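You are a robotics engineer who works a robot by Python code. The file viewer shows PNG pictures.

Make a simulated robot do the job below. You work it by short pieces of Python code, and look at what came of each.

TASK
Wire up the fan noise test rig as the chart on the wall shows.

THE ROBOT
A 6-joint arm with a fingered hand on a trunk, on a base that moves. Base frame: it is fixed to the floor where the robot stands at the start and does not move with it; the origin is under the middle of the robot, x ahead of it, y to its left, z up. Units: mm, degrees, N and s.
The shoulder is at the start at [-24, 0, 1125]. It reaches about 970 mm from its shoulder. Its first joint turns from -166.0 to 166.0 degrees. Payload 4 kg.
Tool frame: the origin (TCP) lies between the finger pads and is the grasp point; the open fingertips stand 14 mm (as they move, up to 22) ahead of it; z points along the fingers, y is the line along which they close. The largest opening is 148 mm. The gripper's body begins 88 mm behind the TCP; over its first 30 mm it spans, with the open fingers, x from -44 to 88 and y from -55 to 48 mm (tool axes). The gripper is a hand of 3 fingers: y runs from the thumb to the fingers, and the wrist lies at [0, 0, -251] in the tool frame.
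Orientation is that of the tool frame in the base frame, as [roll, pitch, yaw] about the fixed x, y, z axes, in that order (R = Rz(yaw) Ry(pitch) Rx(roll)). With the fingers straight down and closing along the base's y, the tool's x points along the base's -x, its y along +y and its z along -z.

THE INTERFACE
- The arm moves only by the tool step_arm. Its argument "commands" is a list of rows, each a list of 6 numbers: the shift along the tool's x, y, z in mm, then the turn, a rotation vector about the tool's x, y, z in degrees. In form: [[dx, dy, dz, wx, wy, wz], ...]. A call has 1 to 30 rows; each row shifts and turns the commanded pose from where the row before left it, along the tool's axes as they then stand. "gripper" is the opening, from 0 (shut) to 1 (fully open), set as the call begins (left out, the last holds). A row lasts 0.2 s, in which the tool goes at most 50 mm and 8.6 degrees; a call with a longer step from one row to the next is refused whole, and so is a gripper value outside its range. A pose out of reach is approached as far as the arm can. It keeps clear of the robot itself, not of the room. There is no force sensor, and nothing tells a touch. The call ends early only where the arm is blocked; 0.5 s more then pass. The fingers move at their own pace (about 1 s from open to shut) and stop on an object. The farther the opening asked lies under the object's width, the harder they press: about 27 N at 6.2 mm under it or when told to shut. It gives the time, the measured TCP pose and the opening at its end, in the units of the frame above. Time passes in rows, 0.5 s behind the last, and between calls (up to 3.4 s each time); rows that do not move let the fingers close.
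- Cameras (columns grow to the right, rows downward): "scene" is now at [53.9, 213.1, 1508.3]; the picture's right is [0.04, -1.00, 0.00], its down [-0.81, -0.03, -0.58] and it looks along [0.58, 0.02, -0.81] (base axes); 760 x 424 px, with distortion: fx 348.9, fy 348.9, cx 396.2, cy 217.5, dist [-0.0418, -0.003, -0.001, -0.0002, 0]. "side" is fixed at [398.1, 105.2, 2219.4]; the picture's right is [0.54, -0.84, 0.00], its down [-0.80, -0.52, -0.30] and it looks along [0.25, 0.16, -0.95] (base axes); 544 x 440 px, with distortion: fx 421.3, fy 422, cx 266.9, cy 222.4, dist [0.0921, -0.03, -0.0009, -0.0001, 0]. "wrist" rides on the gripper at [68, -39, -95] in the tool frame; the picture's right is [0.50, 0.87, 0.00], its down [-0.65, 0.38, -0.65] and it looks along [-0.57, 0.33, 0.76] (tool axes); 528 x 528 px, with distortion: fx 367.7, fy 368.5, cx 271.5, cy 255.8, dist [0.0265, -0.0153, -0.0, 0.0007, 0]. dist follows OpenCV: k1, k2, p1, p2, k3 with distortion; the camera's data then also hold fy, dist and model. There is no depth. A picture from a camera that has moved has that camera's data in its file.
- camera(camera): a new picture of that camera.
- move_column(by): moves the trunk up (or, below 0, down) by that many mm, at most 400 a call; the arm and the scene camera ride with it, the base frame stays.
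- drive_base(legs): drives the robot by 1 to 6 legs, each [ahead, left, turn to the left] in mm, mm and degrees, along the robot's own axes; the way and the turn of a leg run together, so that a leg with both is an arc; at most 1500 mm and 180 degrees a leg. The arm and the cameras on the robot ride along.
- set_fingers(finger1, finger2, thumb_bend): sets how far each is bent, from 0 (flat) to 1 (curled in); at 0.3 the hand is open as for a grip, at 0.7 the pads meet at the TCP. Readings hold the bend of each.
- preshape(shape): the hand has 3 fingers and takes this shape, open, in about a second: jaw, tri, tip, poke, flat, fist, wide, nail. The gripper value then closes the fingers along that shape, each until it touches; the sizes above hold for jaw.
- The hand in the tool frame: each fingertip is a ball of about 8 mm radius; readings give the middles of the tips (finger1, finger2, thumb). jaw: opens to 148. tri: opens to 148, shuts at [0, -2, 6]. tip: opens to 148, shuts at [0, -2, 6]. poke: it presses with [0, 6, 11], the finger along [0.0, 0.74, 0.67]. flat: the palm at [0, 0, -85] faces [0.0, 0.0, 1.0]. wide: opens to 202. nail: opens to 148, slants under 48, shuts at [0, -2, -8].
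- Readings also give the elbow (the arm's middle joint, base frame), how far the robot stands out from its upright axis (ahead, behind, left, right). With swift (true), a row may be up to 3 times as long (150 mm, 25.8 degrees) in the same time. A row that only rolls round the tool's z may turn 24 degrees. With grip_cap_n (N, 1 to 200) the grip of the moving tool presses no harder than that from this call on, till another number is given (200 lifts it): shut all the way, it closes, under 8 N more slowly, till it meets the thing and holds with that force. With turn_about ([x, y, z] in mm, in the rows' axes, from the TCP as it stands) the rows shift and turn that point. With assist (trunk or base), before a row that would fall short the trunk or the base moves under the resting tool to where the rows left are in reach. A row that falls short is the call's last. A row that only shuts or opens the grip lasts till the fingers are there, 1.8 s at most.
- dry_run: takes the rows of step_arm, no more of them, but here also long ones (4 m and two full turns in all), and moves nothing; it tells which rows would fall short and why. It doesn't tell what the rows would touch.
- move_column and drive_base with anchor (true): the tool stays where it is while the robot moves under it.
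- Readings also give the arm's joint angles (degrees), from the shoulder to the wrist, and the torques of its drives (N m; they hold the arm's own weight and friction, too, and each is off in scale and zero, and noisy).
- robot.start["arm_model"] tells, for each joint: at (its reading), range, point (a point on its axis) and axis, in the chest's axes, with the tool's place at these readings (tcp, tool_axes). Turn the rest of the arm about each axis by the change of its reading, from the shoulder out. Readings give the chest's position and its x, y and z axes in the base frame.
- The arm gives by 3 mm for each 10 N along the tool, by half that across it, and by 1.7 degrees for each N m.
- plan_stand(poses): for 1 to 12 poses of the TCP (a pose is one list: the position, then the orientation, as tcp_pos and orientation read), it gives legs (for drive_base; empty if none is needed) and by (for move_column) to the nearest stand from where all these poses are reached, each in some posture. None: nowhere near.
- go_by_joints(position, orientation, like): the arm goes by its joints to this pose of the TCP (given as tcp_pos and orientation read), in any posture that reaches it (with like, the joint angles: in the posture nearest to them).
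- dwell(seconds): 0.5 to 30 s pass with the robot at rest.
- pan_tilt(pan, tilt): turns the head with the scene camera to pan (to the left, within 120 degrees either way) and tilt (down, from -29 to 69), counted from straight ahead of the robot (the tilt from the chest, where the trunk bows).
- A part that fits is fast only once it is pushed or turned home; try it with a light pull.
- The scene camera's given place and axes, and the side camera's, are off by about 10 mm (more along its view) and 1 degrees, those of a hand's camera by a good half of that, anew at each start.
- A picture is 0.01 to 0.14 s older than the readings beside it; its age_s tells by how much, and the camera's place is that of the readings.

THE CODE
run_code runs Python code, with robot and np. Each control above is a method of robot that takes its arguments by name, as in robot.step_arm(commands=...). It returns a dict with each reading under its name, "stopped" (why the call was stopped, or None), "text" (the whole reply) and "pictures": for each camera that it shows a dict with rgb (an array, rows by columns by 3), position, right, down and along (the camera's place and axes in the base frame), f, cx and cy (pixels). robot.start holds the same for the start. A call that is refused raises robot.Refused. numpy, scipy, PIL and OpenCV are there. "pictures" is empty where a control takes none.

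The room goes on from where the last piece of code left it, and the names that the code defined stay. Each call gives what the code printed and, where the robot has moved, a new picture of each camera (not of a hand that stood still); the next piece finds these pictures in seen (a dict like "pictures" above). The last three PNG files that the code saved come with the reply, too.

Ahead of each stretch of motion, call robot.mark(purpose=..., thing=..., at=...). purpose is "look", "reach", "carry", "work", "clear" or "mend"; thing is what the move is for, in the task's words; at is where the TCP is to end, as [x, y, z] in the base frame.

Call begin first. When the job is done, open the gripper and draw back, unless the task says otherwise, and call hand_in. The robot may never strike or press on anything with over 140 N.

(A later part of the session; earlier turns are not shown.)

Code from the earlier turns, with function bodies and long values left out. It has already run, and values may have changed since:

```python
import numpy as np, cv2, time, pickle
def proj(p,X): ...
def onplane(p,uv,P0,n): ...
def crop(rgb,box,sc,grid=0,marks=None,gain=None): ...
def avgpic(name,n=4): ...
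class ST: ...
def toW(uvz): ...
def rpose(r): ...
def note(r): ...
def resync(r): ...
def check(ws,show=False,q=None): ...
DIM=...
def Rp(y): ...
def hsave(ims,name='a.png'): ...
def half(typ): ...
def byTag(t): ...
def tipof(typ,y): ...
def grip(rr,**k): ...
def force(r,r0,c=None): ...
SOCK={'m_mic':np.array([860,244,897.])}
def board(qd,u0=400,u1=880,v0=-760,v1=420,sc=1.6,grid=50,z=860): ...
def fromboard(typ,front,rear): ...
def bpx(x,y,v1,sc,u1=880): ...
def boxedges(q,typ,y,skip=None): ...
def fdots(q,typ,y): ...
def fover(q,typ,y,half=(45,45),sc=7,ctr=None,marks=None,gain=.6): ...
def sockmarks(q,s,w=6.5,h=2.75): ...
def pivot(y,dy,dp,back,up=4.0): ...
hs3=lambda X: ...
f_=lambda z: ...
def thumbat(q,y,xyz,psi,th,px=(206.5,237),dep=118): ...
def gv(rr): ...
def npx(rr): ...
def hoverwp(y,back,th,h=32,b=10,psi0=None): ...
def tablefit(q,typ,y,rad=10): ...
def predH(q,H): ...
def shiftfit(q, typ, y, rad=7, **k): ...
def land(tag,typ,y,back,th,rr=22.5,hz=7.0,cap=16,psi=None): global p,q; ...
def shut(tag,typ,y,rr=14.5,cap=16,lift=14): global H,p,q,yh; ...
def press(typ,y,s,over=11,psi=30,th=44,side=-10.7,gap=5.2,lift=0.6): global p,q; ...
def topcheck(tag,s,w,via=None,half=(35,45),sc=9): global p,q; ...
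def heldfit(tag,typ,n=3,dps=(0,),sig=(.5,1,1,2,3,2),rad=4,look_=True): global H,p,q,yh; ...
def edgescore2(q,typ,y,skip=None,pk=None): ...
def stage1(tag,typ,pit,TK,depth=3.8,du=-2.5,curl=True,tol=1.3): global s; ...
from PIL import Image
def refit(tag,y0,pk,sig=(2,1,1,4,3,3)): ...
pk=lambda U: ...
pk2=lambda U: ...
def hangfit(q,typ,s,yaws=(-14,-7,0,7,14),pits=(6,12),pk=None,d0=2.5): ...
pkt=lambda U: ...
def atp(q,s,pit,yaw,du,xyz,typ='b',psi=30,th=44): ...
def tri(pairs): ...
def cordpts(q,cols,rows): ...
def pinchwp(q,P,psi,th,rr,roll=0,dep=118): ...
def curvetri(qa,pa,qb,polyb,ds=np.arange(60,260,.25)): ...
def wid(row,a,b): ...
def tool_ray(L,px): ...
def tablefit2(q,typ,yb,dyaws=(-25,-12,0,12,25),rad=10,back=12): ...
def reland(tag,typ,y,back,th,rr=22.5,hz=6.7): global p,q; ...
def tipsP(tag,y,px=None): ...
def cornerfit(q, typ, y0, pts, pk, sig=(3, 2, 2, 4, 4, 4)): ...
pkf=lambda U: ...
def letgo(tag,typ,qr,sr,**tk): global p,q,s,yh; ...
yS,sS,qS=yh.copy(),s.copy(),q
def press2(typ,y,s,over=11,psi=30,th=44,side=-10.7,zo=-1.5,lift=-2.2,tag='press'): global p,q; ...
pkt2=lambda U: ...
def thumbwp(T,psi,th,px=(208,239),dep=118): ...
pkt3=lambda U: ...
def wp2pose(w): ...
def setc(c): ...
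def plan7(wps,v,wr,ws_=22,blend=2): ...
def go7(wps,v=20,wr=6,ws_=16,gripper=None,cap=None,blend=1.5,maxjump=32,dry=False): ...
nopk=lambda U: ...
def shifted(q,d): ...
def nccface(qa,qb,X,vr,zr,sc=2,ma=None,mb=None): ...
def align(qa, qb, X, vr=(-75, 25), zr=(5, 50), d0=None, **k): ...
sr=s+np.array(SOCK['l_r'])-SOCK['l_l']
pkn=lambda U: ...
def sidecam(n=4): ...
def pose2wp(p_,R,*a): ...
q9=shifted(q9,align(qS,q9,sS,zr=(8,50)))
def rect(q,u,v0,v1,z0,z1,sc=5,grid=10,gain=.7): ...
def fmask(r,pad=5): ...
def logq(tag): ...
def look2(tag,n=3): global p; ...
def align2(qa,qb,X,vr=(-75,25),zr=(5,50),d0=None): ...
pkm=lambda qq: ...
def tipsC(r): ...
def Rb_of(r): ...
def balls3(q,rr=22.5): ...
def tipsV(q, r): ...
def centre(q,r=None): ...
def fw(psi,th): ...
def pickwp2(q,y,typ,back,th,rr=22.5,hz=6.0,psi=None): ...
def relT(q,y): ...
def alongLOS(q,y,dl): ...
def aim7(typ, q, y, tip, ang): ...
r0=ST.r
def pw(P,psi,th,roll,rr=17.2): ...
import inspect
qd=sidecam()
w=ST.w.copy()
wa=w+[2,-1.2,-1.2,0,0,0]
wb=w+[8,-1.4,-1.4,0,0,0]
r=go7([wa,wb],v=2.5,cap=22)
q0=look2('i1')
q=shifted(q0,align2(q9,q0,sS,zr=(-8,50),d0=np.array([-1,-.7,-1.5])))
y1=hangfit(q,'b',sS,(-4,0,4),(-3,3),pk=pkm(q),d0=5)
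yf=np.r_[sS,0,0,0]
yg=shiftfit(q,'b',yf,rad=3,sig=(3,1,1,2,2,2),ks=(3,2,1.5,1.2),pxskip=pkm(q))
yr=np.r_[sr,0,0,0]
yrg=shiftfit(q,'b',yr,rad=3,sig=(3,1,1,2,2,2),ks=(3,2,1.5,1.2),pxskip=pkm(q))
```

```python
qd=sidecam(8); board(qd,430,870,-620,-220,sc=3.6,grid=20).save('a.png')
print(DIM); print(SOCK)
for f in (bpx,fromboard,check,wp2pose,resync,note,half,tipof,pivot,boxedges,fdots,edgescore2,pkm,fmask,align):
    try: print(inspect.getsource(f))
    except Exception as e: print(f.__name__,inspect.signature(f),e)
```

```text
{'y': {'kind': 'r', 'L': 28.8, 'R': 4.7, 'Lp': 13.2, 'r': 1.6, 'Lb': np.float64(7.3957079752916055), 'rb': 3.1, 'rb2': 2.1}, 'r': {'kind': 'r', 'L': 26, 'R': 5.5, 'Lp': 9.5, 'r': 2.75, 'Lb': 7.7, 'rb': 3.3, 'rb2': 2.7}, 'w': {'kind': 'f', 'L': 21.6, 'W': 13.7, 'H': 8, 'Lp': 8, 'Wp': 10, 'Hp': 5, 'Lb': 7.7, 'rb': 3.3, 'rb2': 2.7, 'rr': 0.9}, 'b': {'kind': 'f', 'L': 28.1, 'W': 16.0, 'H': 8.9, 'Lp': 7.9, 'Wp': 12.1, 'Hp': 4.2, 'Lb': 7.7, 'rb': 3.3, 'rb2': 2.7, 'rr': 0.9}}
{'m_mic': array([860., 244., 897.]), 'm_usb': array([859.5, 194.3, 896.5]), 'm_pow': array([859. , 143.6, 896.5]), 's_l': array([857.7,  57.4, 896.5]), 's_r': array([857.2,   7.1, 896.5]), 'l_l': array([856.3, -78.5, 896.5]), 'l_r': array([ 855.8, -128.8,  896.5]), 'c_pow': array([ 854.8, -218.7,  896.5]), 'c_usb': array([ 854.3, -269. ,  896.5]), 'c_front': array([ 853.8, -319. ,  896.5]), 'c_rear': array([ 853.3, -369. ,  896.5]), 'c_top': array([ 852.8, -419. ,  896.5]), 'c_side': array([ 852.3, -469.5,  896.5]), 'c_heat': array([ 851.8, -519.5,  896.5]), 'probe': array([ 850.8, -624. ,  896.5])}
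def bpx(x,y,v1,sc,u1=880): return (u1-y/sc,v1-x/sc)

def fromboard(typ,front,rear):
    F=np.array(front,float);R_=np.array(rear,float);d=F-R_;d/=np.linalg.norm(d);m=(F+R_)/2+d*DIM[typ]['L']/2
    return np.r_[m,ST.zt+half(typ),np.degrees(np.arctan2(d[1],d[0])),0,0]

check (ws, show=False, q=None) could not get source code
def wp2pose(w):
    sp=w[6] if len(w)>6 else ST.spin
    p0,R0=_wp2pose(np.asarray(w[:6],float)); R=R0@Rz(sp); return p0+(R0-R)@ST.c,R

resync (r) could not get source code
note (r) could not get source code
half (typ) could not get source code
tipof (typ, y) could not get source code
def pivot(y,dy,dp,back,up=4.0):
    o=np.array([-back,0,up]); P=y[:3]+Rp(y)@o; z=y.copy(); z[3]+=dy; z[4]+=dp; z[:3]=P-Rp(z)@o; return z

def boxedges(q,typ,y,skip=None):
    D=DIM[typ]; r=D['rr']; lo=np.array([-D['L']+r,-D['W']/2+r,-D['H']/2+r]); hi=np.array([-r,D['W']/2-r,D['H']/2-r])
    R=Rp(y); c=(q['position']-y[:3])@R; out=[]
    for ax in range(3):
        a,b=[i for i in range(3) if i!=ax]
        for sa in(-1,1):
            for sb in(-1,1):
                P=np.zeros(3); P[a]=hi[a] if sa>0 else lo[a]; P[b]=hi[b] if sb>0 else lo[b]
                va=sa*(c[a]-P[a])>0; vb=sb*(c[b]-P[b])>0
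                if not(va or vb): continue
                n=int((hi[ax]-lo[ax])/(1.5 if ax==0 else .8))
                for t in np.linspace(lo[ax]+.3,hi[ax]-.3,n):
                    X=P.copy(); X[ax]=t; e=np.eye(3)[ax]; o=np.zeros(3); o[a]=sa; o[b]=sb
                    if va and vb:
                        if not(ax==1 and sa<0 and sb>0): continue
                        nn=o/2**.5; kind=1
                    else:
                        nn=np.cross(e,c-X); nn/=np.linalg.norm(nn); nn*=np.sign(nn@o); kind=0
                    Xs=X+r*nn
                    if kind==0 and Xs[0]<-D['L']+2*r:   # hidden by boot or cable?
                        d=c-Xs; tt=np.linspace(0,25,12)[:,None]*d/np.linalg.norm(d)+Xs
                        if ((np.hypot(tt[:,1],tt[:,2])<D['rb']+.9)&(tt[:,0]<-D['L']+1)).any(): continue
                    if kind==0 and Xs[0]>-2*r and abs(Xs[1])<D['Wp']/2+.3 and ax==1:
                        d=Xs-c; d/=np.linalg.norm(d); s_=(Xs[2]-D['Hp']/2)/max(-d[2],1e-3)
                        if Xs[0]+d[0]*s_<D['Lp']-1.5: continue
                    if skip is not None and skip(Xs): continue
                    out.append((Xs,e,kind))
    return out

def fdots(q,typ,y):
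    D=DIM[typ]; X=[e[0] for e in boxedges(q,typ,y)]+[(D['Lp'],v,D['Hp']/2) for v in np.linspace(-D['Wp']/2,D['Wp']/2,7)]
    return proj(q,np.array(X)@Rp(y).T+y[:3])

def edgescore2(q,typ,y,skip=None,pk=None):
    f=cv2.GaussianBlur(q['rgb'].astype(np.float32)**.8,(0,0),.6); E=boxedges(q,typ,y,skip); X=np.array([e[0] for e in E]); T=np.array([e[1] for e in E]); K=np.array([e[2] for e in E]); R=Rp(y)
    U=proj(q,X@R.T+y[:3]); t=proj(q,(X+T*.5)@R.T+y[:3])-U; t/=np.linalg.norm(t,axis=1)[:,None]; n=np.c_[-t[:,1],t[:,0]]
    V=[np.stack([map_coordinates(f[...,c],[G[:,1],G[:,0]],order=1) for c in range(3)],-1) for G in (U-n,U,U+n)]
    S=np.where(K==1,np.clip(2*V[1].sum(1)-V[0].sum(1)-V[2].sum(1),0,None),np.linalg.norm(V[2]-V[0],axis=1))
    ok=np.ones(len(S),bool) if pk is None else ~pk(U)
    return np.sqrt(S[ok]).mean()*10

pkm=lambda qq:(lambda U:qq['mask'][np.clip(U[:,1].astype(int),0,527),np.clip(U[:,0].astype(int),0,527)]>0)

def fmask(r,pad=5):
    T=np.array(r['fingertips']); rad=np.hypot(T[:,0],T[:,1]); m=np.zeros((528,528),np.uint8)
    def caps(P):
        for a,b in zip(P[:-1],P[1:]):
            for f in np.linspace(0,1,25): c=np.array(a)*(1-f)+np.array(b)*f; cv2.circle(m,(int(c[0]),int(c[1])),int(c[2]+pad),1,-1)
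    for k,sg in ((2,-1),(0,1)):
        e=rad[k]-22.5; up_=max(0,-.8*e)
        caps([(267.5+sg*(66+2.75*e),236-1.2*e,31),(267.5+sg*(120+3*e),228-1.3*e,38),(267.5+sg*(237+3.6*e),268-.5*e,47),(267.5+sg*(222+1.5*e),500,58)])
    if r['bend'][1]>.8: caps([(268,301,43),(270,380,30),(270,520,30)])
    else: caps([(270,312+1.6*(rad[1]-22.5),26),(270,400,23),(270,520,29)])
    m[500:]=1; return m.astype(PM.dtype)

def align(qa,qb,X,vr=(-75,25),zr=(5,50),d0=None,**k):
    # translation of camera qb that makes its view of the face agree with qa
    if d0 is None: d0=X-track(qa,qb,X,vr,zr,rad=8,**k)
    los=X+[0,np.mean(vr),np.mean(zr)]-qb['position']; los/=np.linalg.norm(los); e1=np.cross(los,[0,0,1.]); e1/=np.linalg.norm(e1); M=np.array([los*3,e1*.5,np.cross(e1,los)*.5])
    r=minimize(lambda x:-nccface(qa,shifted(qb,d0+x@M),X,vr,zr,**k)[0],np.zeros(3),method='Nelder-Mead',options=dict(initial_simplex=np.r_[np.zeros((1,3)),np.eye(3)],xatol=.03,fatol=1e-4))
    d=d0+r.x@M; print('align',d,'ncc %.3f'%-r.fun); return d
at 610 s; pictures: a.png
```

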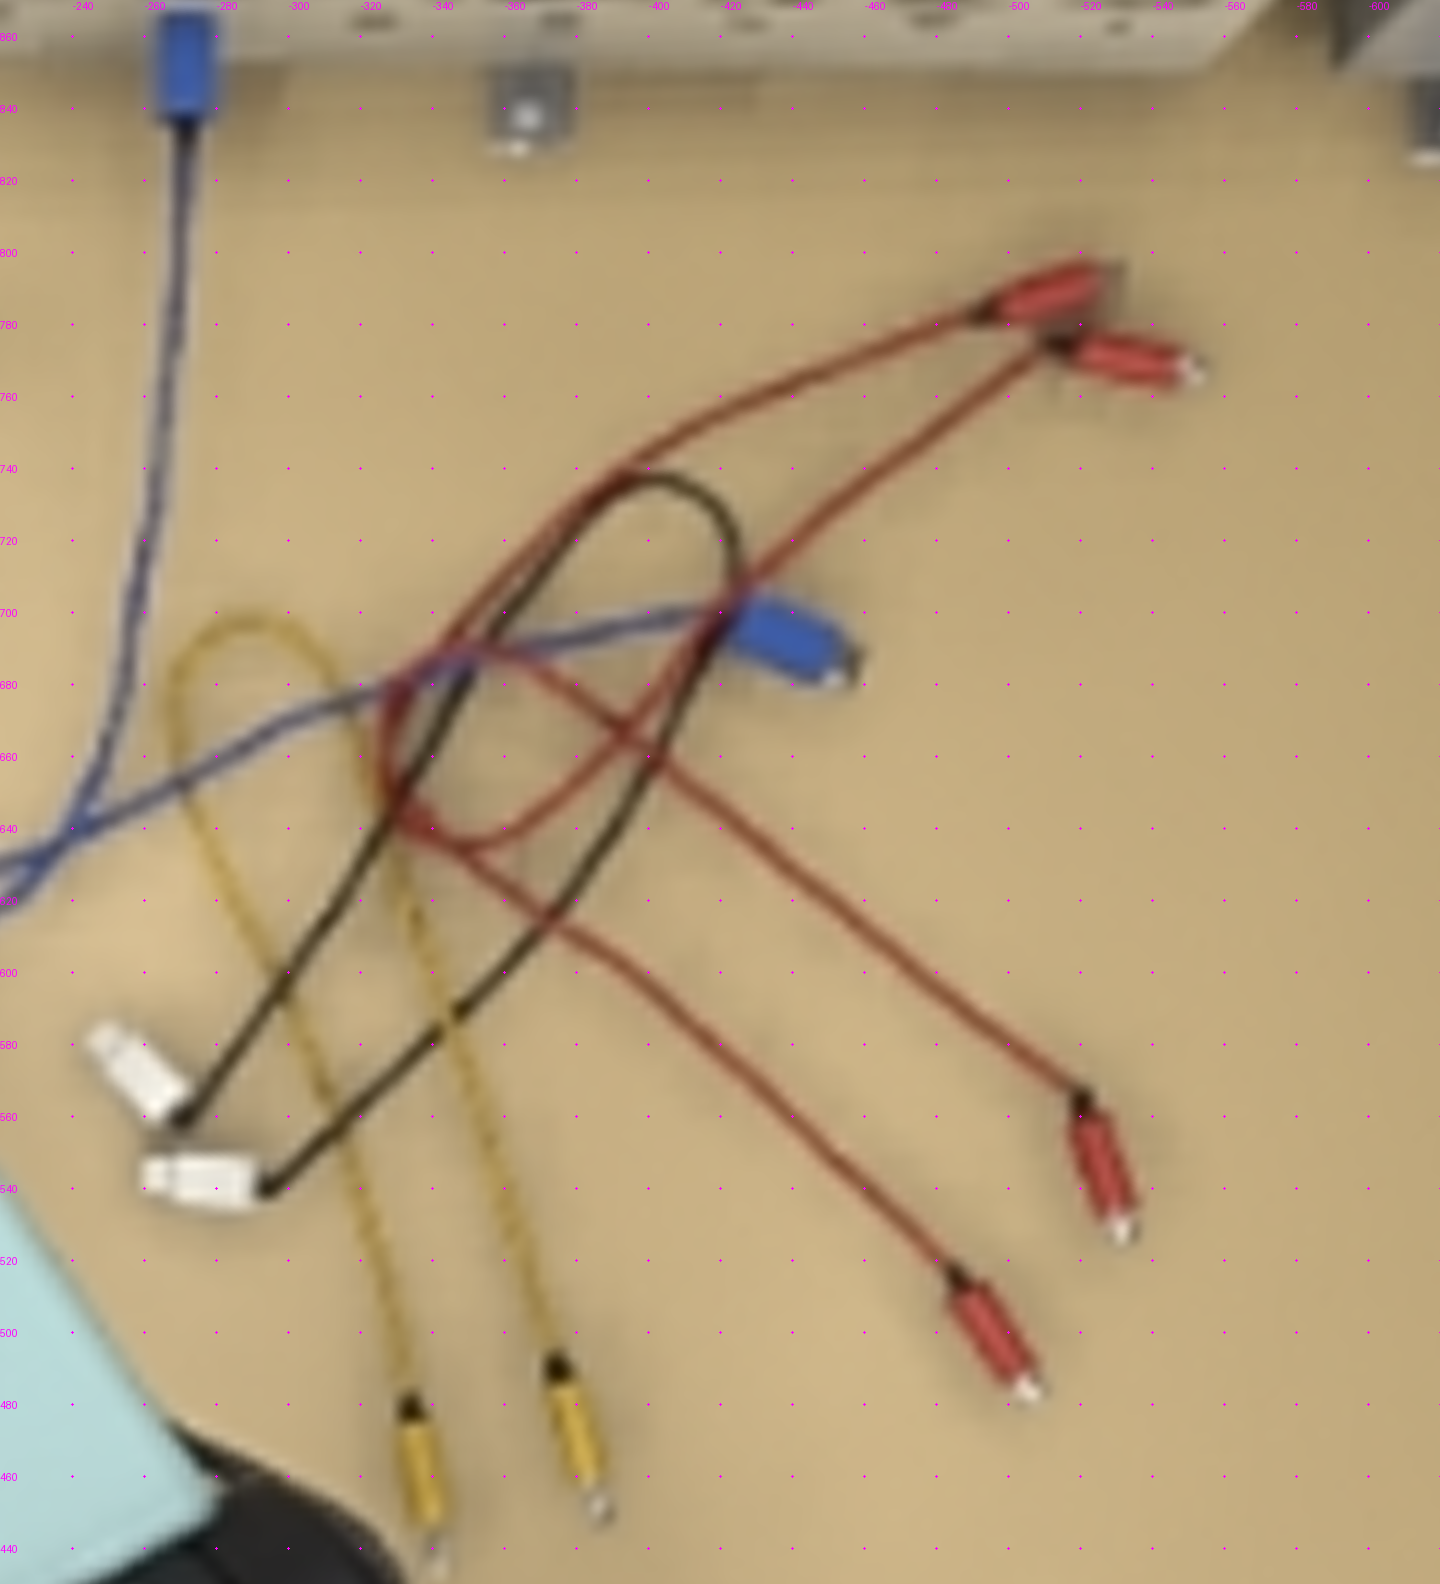

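```python
w=ST.w.copy()
out=[w+[-12,1,0,0,0,0],w+[-30,1,8,0,-3,0]]
path=out+[[765,-130,975,-25,45,0],[700,-400,960,-95,34,0]]
go7(path,v=[6,12,30,40],dry=True)
print(robot.start['arm_model'] if 0 else [j['range'] for j in robot.start['arm_model']['joints']] if 'joints' in robot.start['arm_model'] else robot.start['arm_model'].keys())
```

```text
dry 21 0.0 9.5 [[-31, 25, 92, -98, 31, -65], [-31, 24, 95, -97, 31, -65], [-33, 20, 95, -83, 34, -77], [-34, 18, 91, -66, 45, -88], [-33, 17, 88, -58, 55, -89], [-31, 16, 87, -55, 61, -85], [-27, 17, 86, -51, 66, -81], [-23, 17, 84, -47, 70, -78], [-18, 18, 82, -43, 74, -74], [-12, 19, 80, -39, 78, -71], [-8, 20, 78, -36, 80, -69]] [ -8.  20.   0.  78. -36.  80. -69.]
dict_keys(['at', 'range', 'point', 'axis', 'slides', 'tcp', 'tool_axes'])
at 610 s; pictures: none, as the robot has not moved
```

```python
print(robot.start['arm_model']['range'])
w=ST.w.copy()
robot.mark(purpose='clear',thing='blue plug in LOGGER LEFT',at=list(toW(w[:3]+[-30,1,8])))
r=go7([w+[-5,1.2,.5,0,0,0]],v=5)
r=grip(20.5)
q1=look2('i2',1)
robot.mark(purpose='reach',thing='red cable plug',at=list(toW(np.array([700,-400,960.]))))
w=ST.w.copy()
r=go7([w+[-10,0,1,0,0,0],w+[-28,0,12,0,-3,0],[765,-130,975,-25,45,0],[705,-410,955,-92,36,0]],v=[6,12,30,40],wr=7)
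qp=look2('i3')
hsave([Image.fromarray(q1['rgb']).resize((792,792)),Image.fromarray(qp['rgb']).resize((1056,1056),Image.BICUBIC)],'a.png')
board(qp,600,830,-580,-290,sc=5,grid=20).save('b.png')
```

```text
[[-164.0, 164.0], [-84.0, 118.0], [0.0, 0.0], [2.0, 147.0], [-164.0, 164.0], [-115.0, 115.0], [-172.0, 172.0]]
t 611.1 3 rows; at [832.19 -80.05 911.36  -4.97  58.     2.42] -120.0 err [-0.6   0.67 -0.02  0.09  0.    0.08] q [-31.2, 24.9, 0.0, 92.9, -98.4, 31.2, -64.7]
t 612.4 [ -6.84  18.15 -10.9   17.66   1.58 -11.1  -11.62 -19.73  -8.7 ]
t 616.6 18 rows; at [ 705. -410.  955.  -92.   36.    0.] -120.0 err [-0.25  0.25  0.48 -0.28 -0.1  -0.  ] q [-7.9, 19.5, 0.0, 79.5, -38.1, 77.9, -70.1]
at 617 s; pictures: scene, wrist, side, a.png, b.png
```

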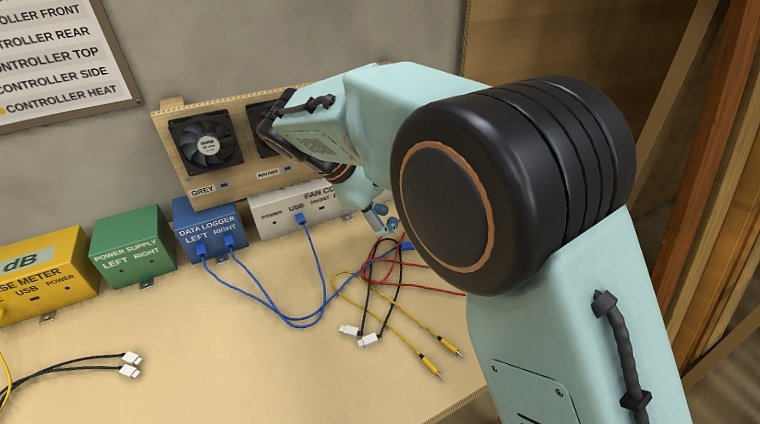

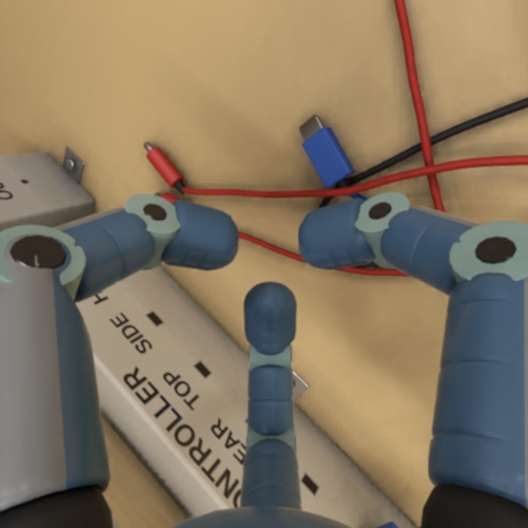

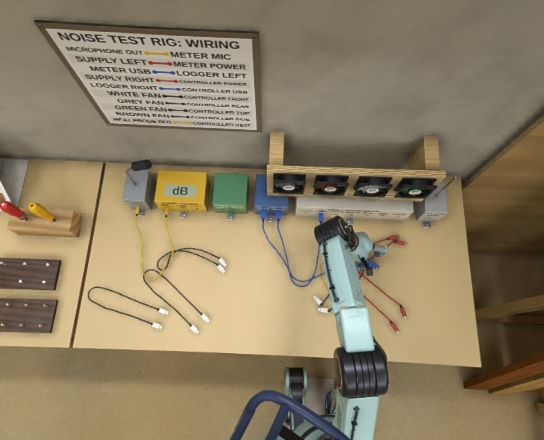

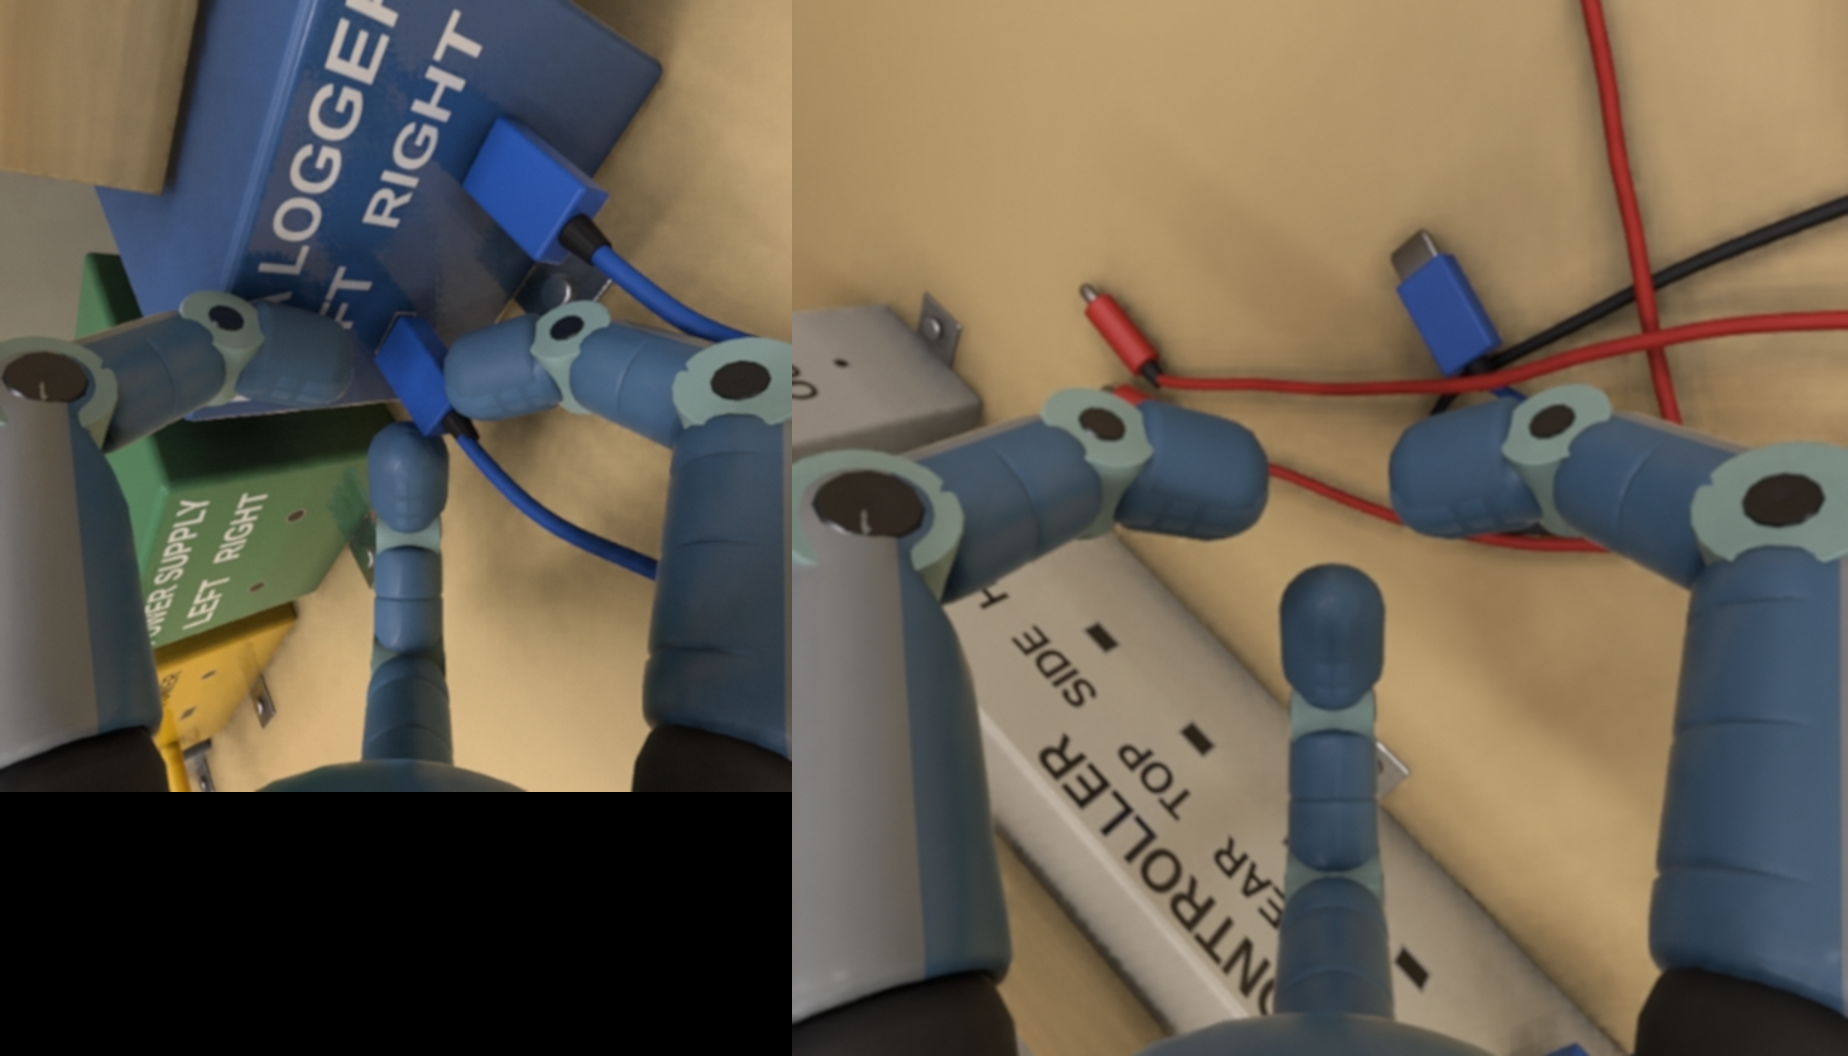

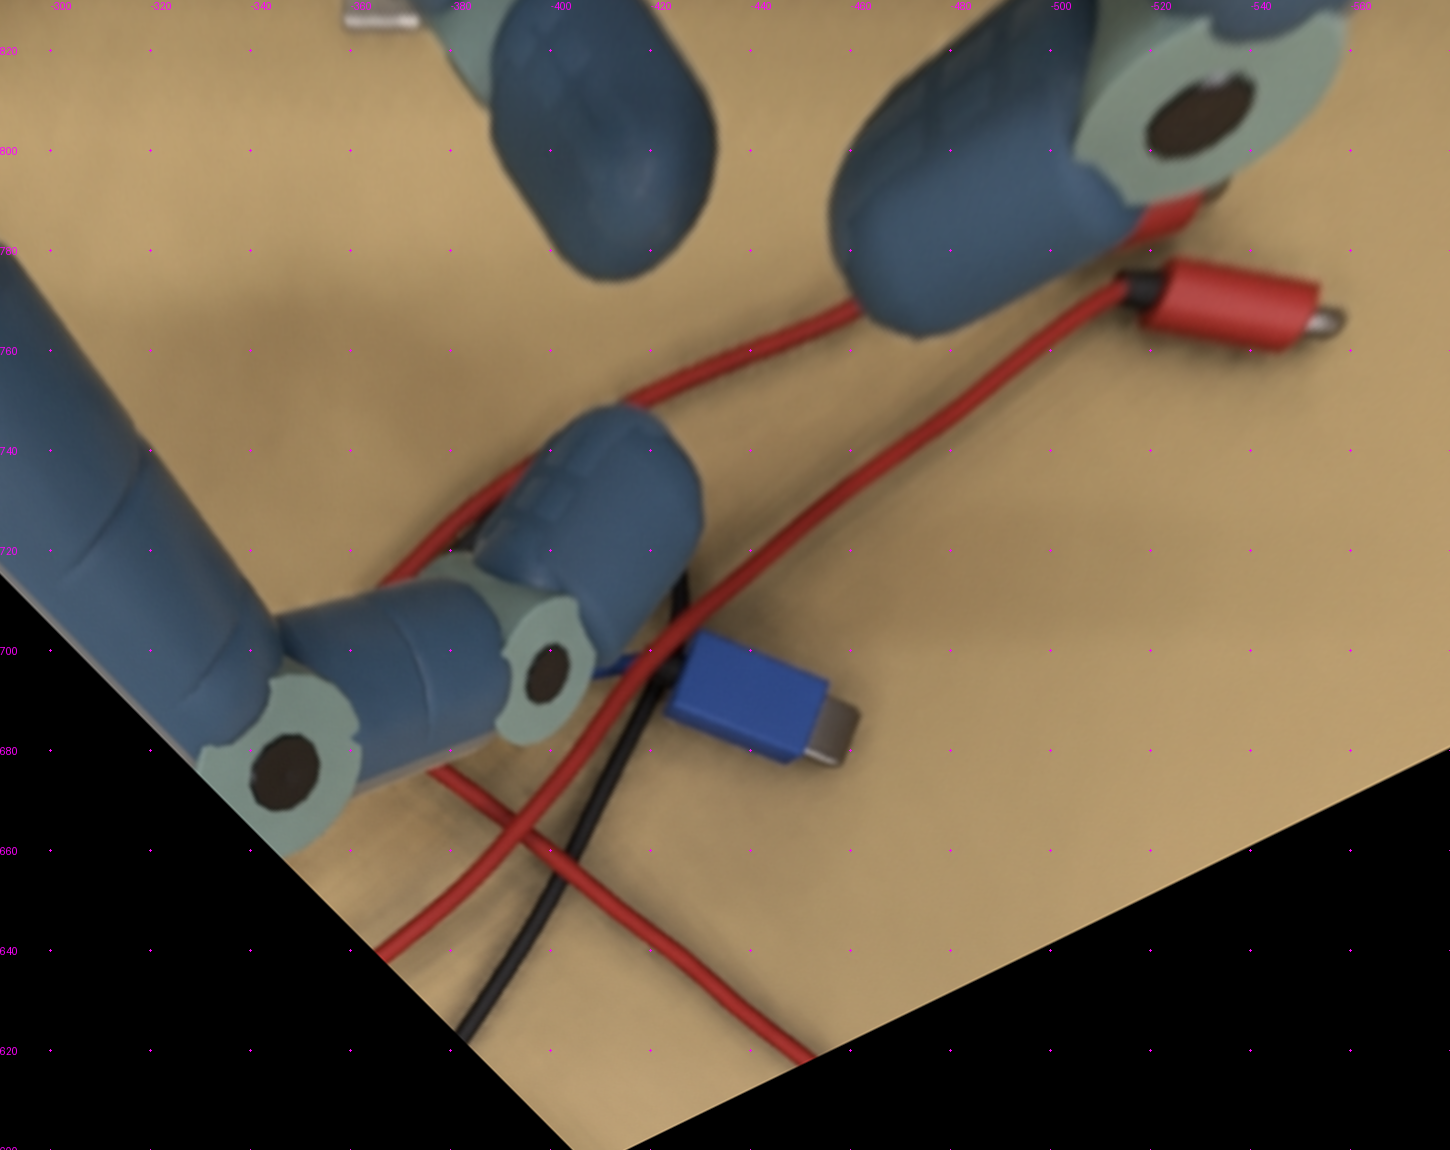

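```python
qq=shifted(q1,align2(q9,q1,sS,zr=(-8,50),d0=np.array([-.7,-.5,-1.8])))
y2=hangfit(qq,'b',sS,(-4,0,4),(-3,3),pk=pkm(qq),d0=6)
sc_=avgpic('scene',6)
hsave([fover(qq,'b',y2,half=(45,55),sc=6,marks=sockmarks(qq,sS)),crop(qq['rgb'],(235,190,325,300),6,gain=.6),crop(sc_['rgb'],(180,215,320,280),6)],'a.png')
```

```text
align [-3.33 -1.28  1.43] ncc 0.184
hanging [-0.55 -0.94  4.8 ] tip-socket [6.02 0.6  3.58] score 22.46720234028568
at 617 s; pictures: a.png
```

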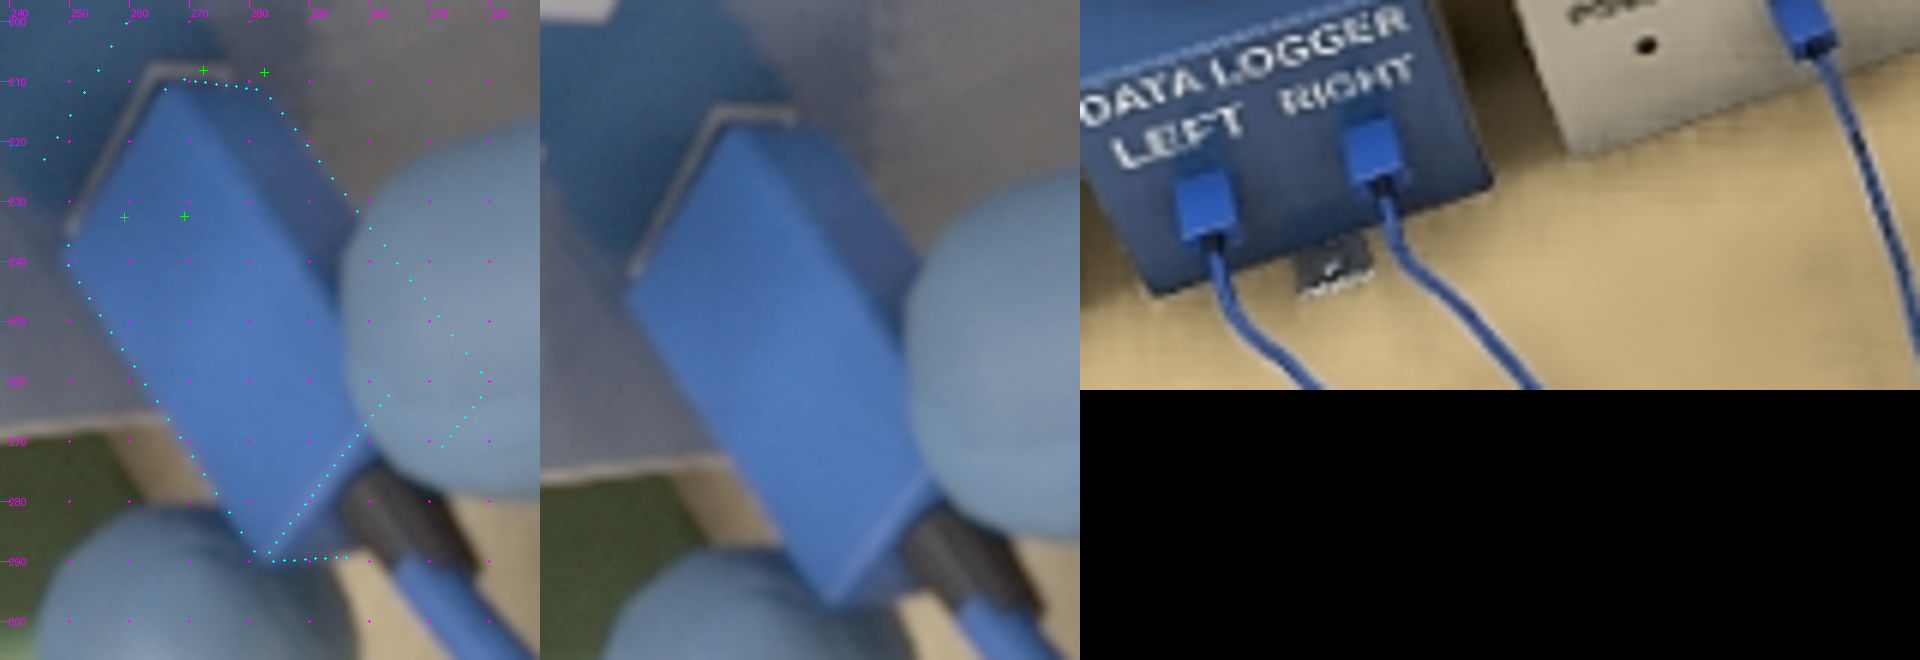

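```python
print(q1['position'],q0['position'])
qq=shifted(q1,align2(q9,q1,sS,zr=(-8,50),d0=None))
y2=hangfit(qq,'b',sS,(-4,0,4),(-3,3),pk=pkm(qq),d0=6)
hsave([fover(qq,'b',y2,half=(45,55),sc=6,marks=sockmarks(qq,sS)),fover(qq,'b',np.r_[sS,0,0,0],half=(45,55),sc=6,marks=sockmarks(qq,sS))],'a.png')
a=byTag('i1'); b=byTag('i2'); print(type(a), a.keys() if hasattr(a,'keys') else '')
```

```text
[ 770.13 -152.9   993.85] [ 772.25 -154.57  993.79]
track [0.39 4.63] ncc 0.67 area 2769
align [-2.43 -1.05 -2.95] ncc 0.792
hanging [-1.16 -1.43  3.36] tip-socket [ 6.09 -0.01  0.02] score 29.386712706604182
<class 'dict'> dict_keys(['tag', 'r', 'pics', 'w', 'cmd', 'stand'])
at 617 s; pictures: a.png
```

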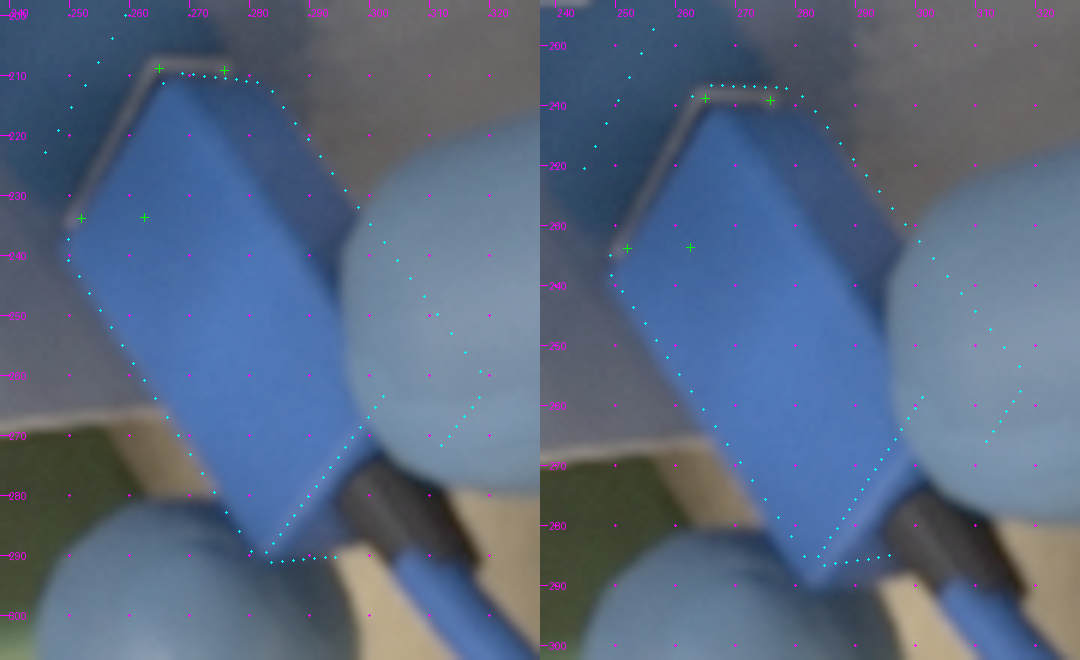

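```python
for t in ('i0','i1','i2'):
    L=byTag(t); rr_=L['r']; print(t,pose2wp(*rpose(rr_)),L['w'],force(rr_,r0)[0],np.array(rr_['fingertips']).ravel(), rr_.get('time'))
    print('   ',rr_['tcp_pos'],rr_['orientation'],L['pics']['wrist']['position'])
```

```text
i0 [826.33 -79.25 912.36  -4.88  57.8    2.4 ] [829.19 -79.85 912.26  -4.97  58.     2.42] [ 2.87 -3.71  2.5 ] [ 13.5   8.1  -7.9 -15.8   5.7  -8.    0.1 -14.7  -8.4] 608.5
    [756.5, 357.9, 908.1] [-122.2, 2.4, -64.1] [734.4 269.3 988.8]
i1 [831.9  -79.45 911.82  -4.78  58.1    2.5 ] [837.19 -81.25 910.86  -4.97  58.     2.42] [13.04 -2.85 -0.75] [ 15.3   7.5  -7.9 -13.8   8.3  -8.3   0.1 -13.8  -7.6] 610.0
    [761.4, 360.6, 907.6] [-121.9, 2.5, -64.0] [739.4 270.9 988.9]
i2 [829.96 -79.48 912.93  -4.88  58.9    2.6 ] [832.19 -80.05 911.36  -4.97  58.     2.42] [ 3.35 -2.36 -0.32] [ 15.   12.3 -10.9 -14.5  10.2 -11.1   0.2 -22.9  -8.7] 612.4
    [759.8, 359.6, 908.8] [-121.1, 2.6, -64.1] [736.8 271.3 989. ]
at 617 s; pictures: none, as the robot has not moved
```

```python
def cyledges(q,typ,y,skip=None,pin=True):
    D=DIM[typ]; R=Rp(y); c=(q['position']-y[:3])@R; out=[]; dp=np.hypot(c[1],c[2]); a0=np.arctan2(c[2],c[1]); ex=np.array([1.,0,0])
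    def ring(a): return np.array([0,np.cos(a),np.sin(a)])
    def hidden(X):
        d=c-X; tt=np.linspace(.4,30,50)[:,None]*d/np.linalg.norm(d)+X; rho=np.hypot(tt[:,1],tt[:,2])
        return (((rho<D['R']+.5)&(tt[:,0]>-D['L']-.3)&(tt[:,0]<.3))).any()
    def side(x0,x1,r0_,r1_,step,hid):
        for sg in (-1,1):
            for x in np.arange(x0,x1,step):
                rr=r0_+(r1_-r0_)*(x-x0)/(x1-x0); X=ex*x+rr*ring(a0+sg*np.arccos(rr/dp))
                if hid and hidden(X): continue
                out.append((X,ex,0))
    e=D.get('rr',.6); side(-D['L']+1.2,-1.0,D['R'],D['R'],1.5,False)
    for x,sg in ((0,1),(-D['L'],-1)):
        facing=(c[0]-x)*sg>0; al=np.arccos(D['R']/dp)
        # outline arc of the end: far half when the end faces the camera, else the near half
        for a in (np.linspace(al+.15,2*np.pi-al-.15,11) if facing else np.linspace(-al+.15,al-.15,11)):
            X=ex*(x-sg*e*.3)+(D['R']-e*.3)*ring(a0+a); rho=D['r'] if sg>0 else D['rb']; Lx=D['Lp'] if sg>0 else D['Lb']+10
            if facing:
                d=c-X; tt=np.linspace(0,25,25)[:,None]*d/np.linalg.norm(d)+X
                if ((np.hypot(tt[:,1],tt[:,2])<rho+.7)&((tt[:,0]-x)*sg<Lx)).any(): continue
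            out.append((X,ring(a0+a+np.pi/2),0))
    if pin and D.get('usepin',True): side(1.,D['Lp']-.8,D['r'],D['r'],1.2,True)
    side(-D['L']-D['Lb']+1,-D['L']-.8,D['rb2'],D['rb'],1.5,True)
    return [o for o in out if skip is None or not skip(o[0])]
if '_boxedges' not in globals(): _boxedges=boxedges; _fdots=fdots
def boxedges(q,typ,y,skip=None): return cyledges(q,typ,y,skip) if DIM[typ]['kind']=='r' else _boxedges(q,typ,y,skip)
def fdots(q,typ,y):
    if DIM[typ]['kind']!='r': return _fdots(q,typ,y)
    D=DIM[typ]; X=[e[0] for e in cyledges(q,typ,y)]+[(D['Lp'],D['r']*np.cos(a),D['r']*np.sin(a)) for a in np.linspace(0,6.28,10)]
    return proj(q,np.array(X)@Rp(y).T+y[:3])
print(half('r'),half('y'),half('b'),ST.zt)
y0=fromboard('r',(767,-548),(772,-521)); print(y0)
yP=shiftfit(qp,'r',y0,rad=7,sig=(3,3,.5,6,.5,1),pxskip=pkm(qp))
hsave([fover(qp,'r',yP,half=(40,40),sc=10),crop(qp['rgb'],(125,125,205,205),10)],'a.png')
```

```text
5.5 4.7 4.45 857.6
[ 767.13 -547.28  863.1  -100.49    0.      0.  ]
flat [ 764.91 -547.67  862.   -100.34   -0.08    0.  ] +- [0.43 0.51 0.57 0.61 0.5  1.  ] n 65 med 0.31
at 617 s; pictures: a.png
```

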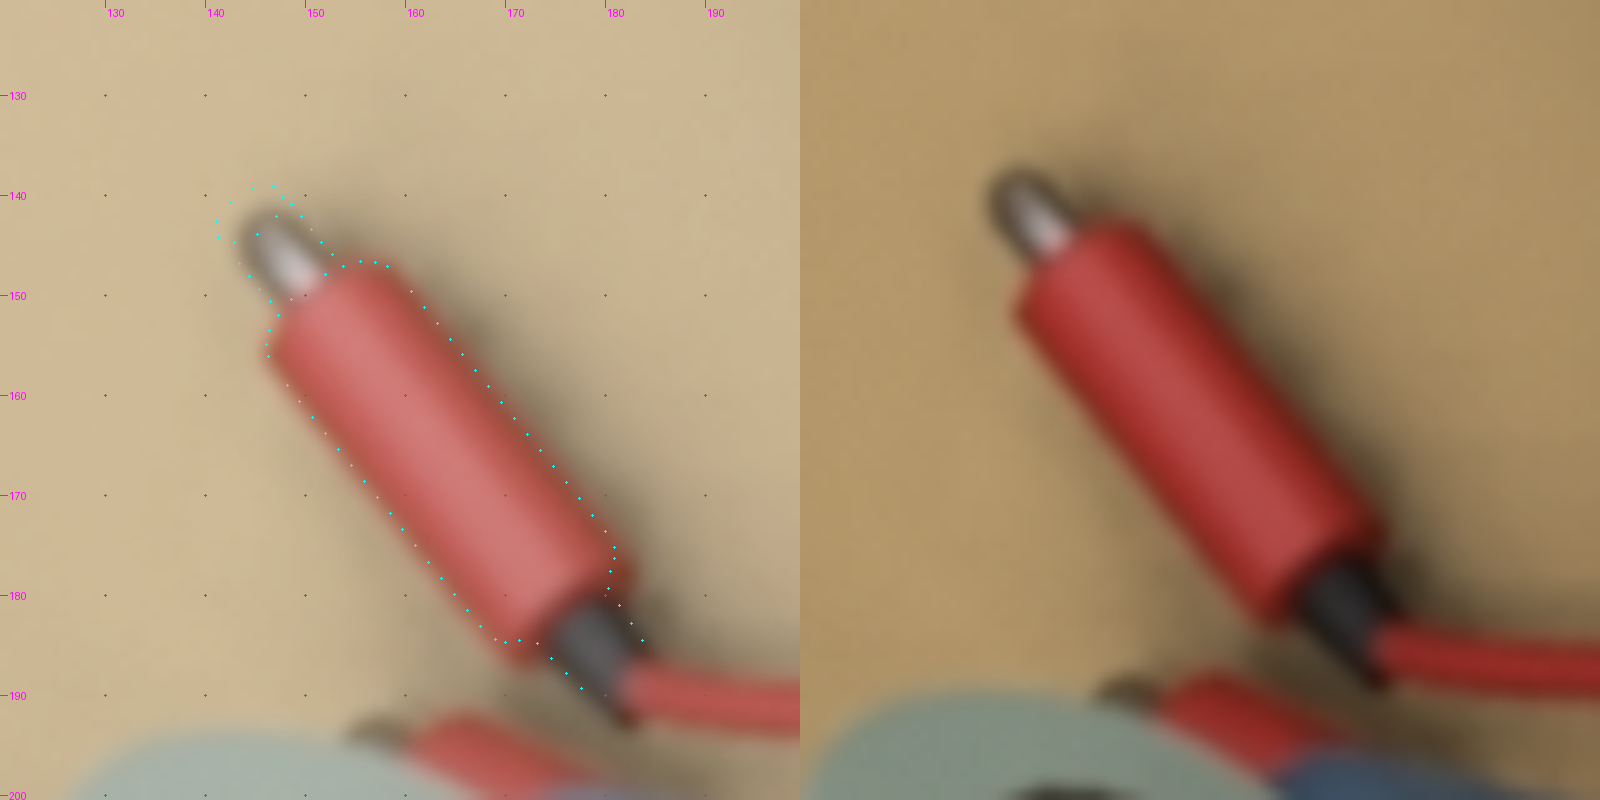

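```python
DIM['r'].update(L=28.2,R=5.7,Lp=8.3,r=2.6,rr=.8,rb=3.2,rb2=2.3)
yP2=shiftfit(qp,'r',np.r_[765,-547.7,863.3,-100.3,0,0],rad=4,sig=(3,3,.3,6,.5,1),pxskip=pkm(qp))
y0=np.r_[791.5,-524.5,863.3,-73.5,0,0]
wh=pickwp2(qp,y0,'r',back=24+14,th=36,rr=20.5,hz=8+17); print(wh, centre(qp)-ST.w[:3])
robot.mark(purpose='reach',thing='red cable plug',at=list(toW(wh[:3])))
r=go7([wh+[-20,22,30,-5,0,0],wh],v=[30,16])
qa=look2('j0'); r0=ST.r
yP1=tablefit2(qa,'r',y0,dyaws=(-8,0,8))
hsave([Image.fromarray(qa['rgb']).resize((1056,1056),Image.BICUBIC),fover(qa,'r',yP1,half=(55,55),sc=7)],'a.png')
relT(qa,yP1)
```

```text
flat [ 764.4  -546.96  862.78  -99.98   -0.06    0.  ] +- [0.25 0.29 0.3  0.58 0.5  1.  ] n 67 med 0.15
[ 784.69 -493.57  894.73  -73.5    36.      0.  ] [-1.63 -2.45 -6.1 ]
t 618.5 7 rows; at [ 784.69 -493.57  894.73  -73.5    36.      0.  ] -120.0 err [ 0.16 -1.16 -1.55  0.12 -0.1  -0.3 ] q [2.1, 27.8, 0.0, 75.1, -40.0, 58.1, -90.2]
table [ 790.39 -524.31  863.35  -71.77   -0.01   -0.  ] score 22.7
tips in plug frame [[-34.5, -13.5, 18.8], [-33.4, 22.1, 17.9], [-9.3, 4.2, 36.2]]
at 618 s; pictures: scene, wrist, side, a.png
```

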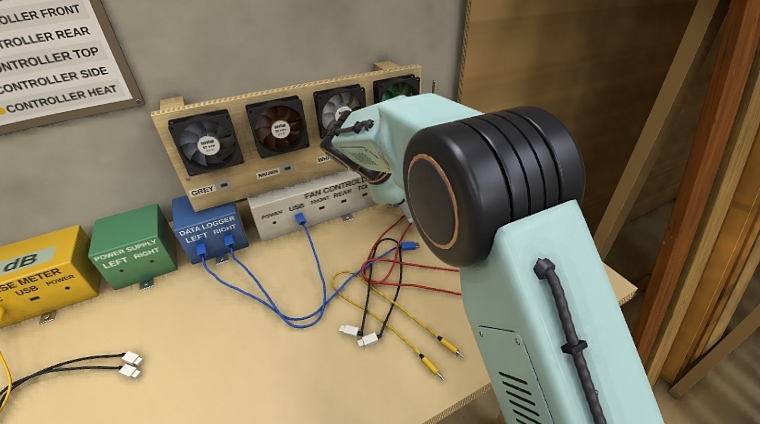

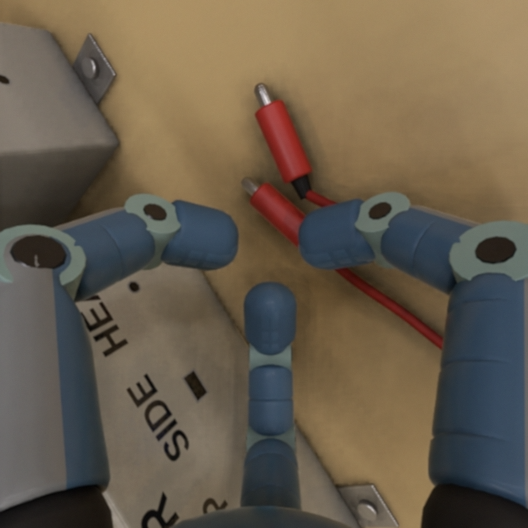

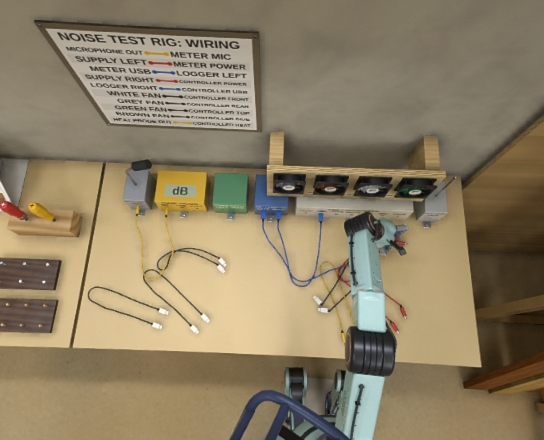

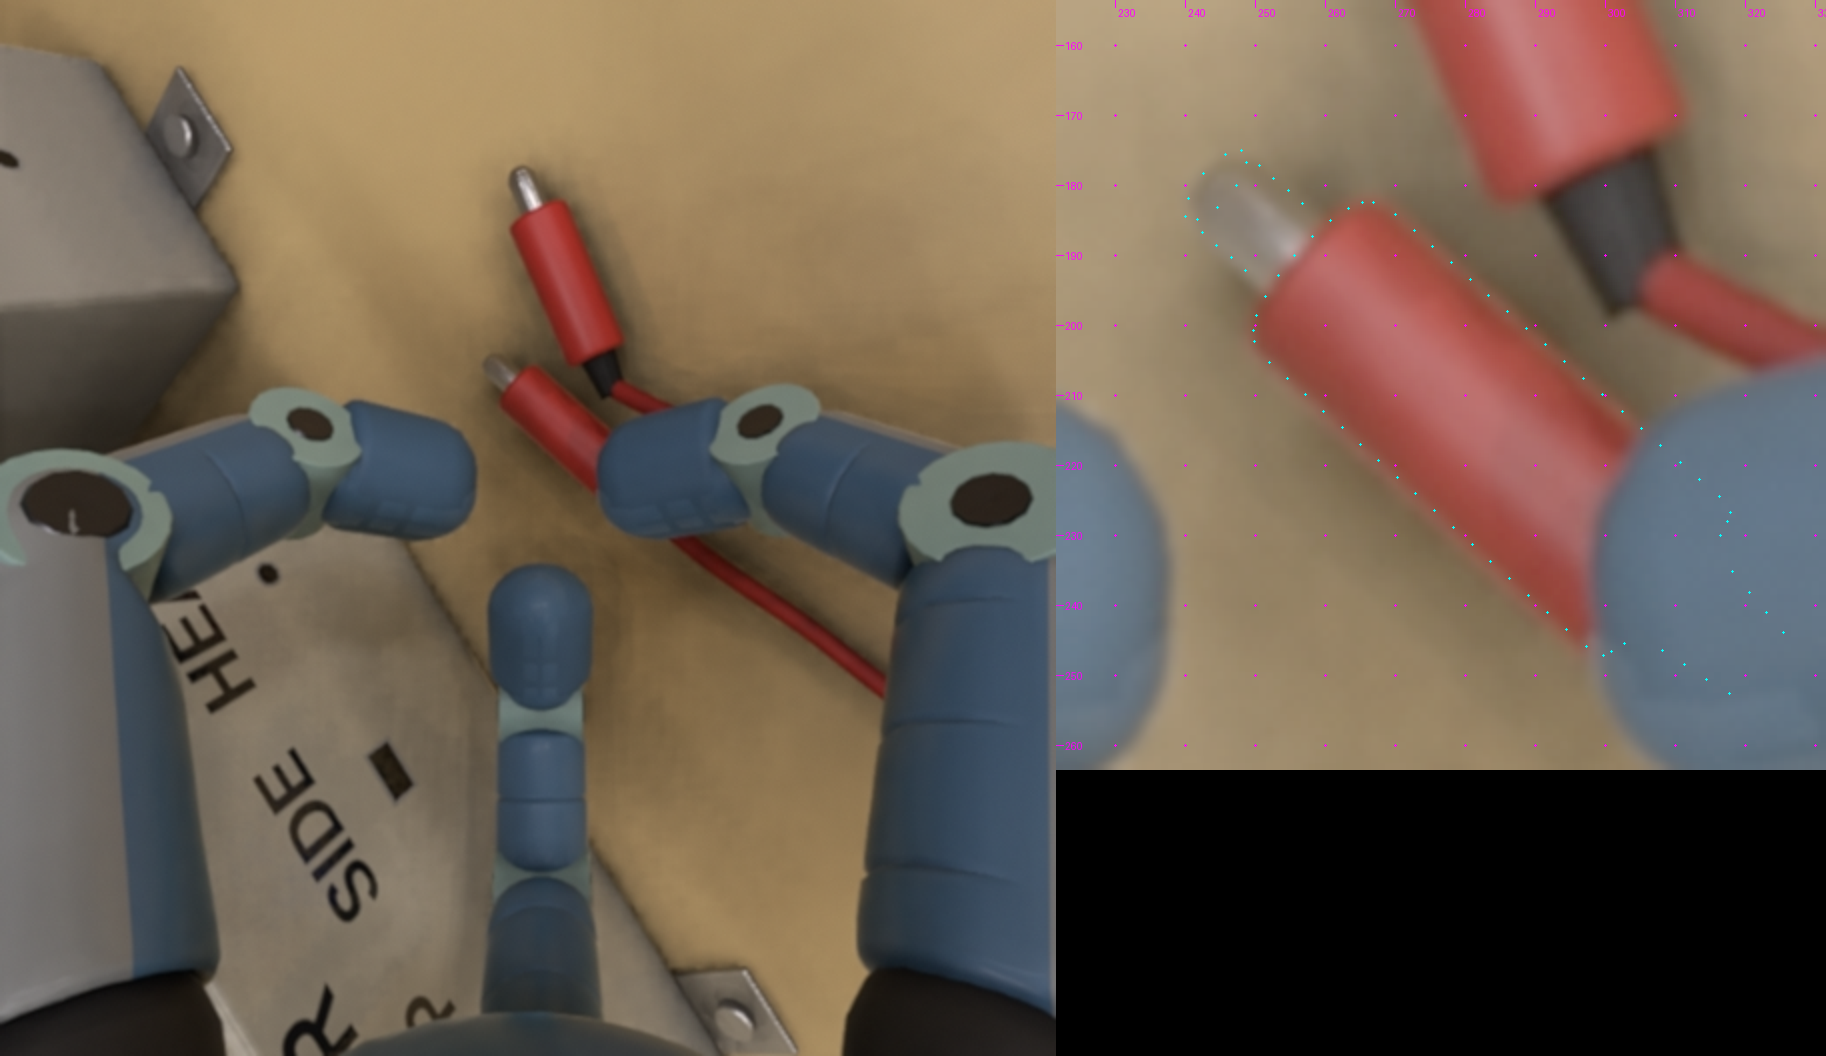

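```python
yP2b=shiftfit(qa,'r',yP2,rad=9,sig=(3,3,.3,6,.5,1),pxskip=pkm(qa))
print(yP2,yP2b)
for px in ((307,195),(330,203)):
    X=onplane(qa,px,z=861) if 'z' in inspect.signature(onplane).parameters else None
    print(X, (X-yP1[:3])@Rp(yP1))
for px in ((186,191),(230,193),(280,194)):
    X=onplane(qp,px,z=861)+np.r_[(yP2b-yP2)[:2],0]; print(X,(X-yP1[:3])@Rp(yP1))
for px in ((345,272),(400,312),(440,342)):
    X=onplane(qa,px,z=860); print('own',X,(X-yP1[:3])@Rp(yP1))
print((yP2b[:3]-28.2*Rp(yP2b)[:,0]-yP1[:3])@Rp(yP1))
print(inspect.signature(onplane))
```

```text
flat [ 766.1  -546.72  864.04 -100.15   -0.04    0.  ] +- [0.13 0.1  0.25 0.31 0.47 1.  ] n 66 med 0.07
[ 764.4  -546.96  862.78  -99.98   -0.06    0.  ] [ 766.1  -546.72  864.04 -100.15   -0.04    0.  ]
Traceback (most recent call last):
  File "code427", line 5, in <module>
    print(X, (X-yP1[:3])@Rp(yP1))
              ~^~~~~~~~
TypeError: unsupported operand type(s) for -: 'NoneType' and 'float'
at 618 s; pictures: none, as the robot has not moved
```

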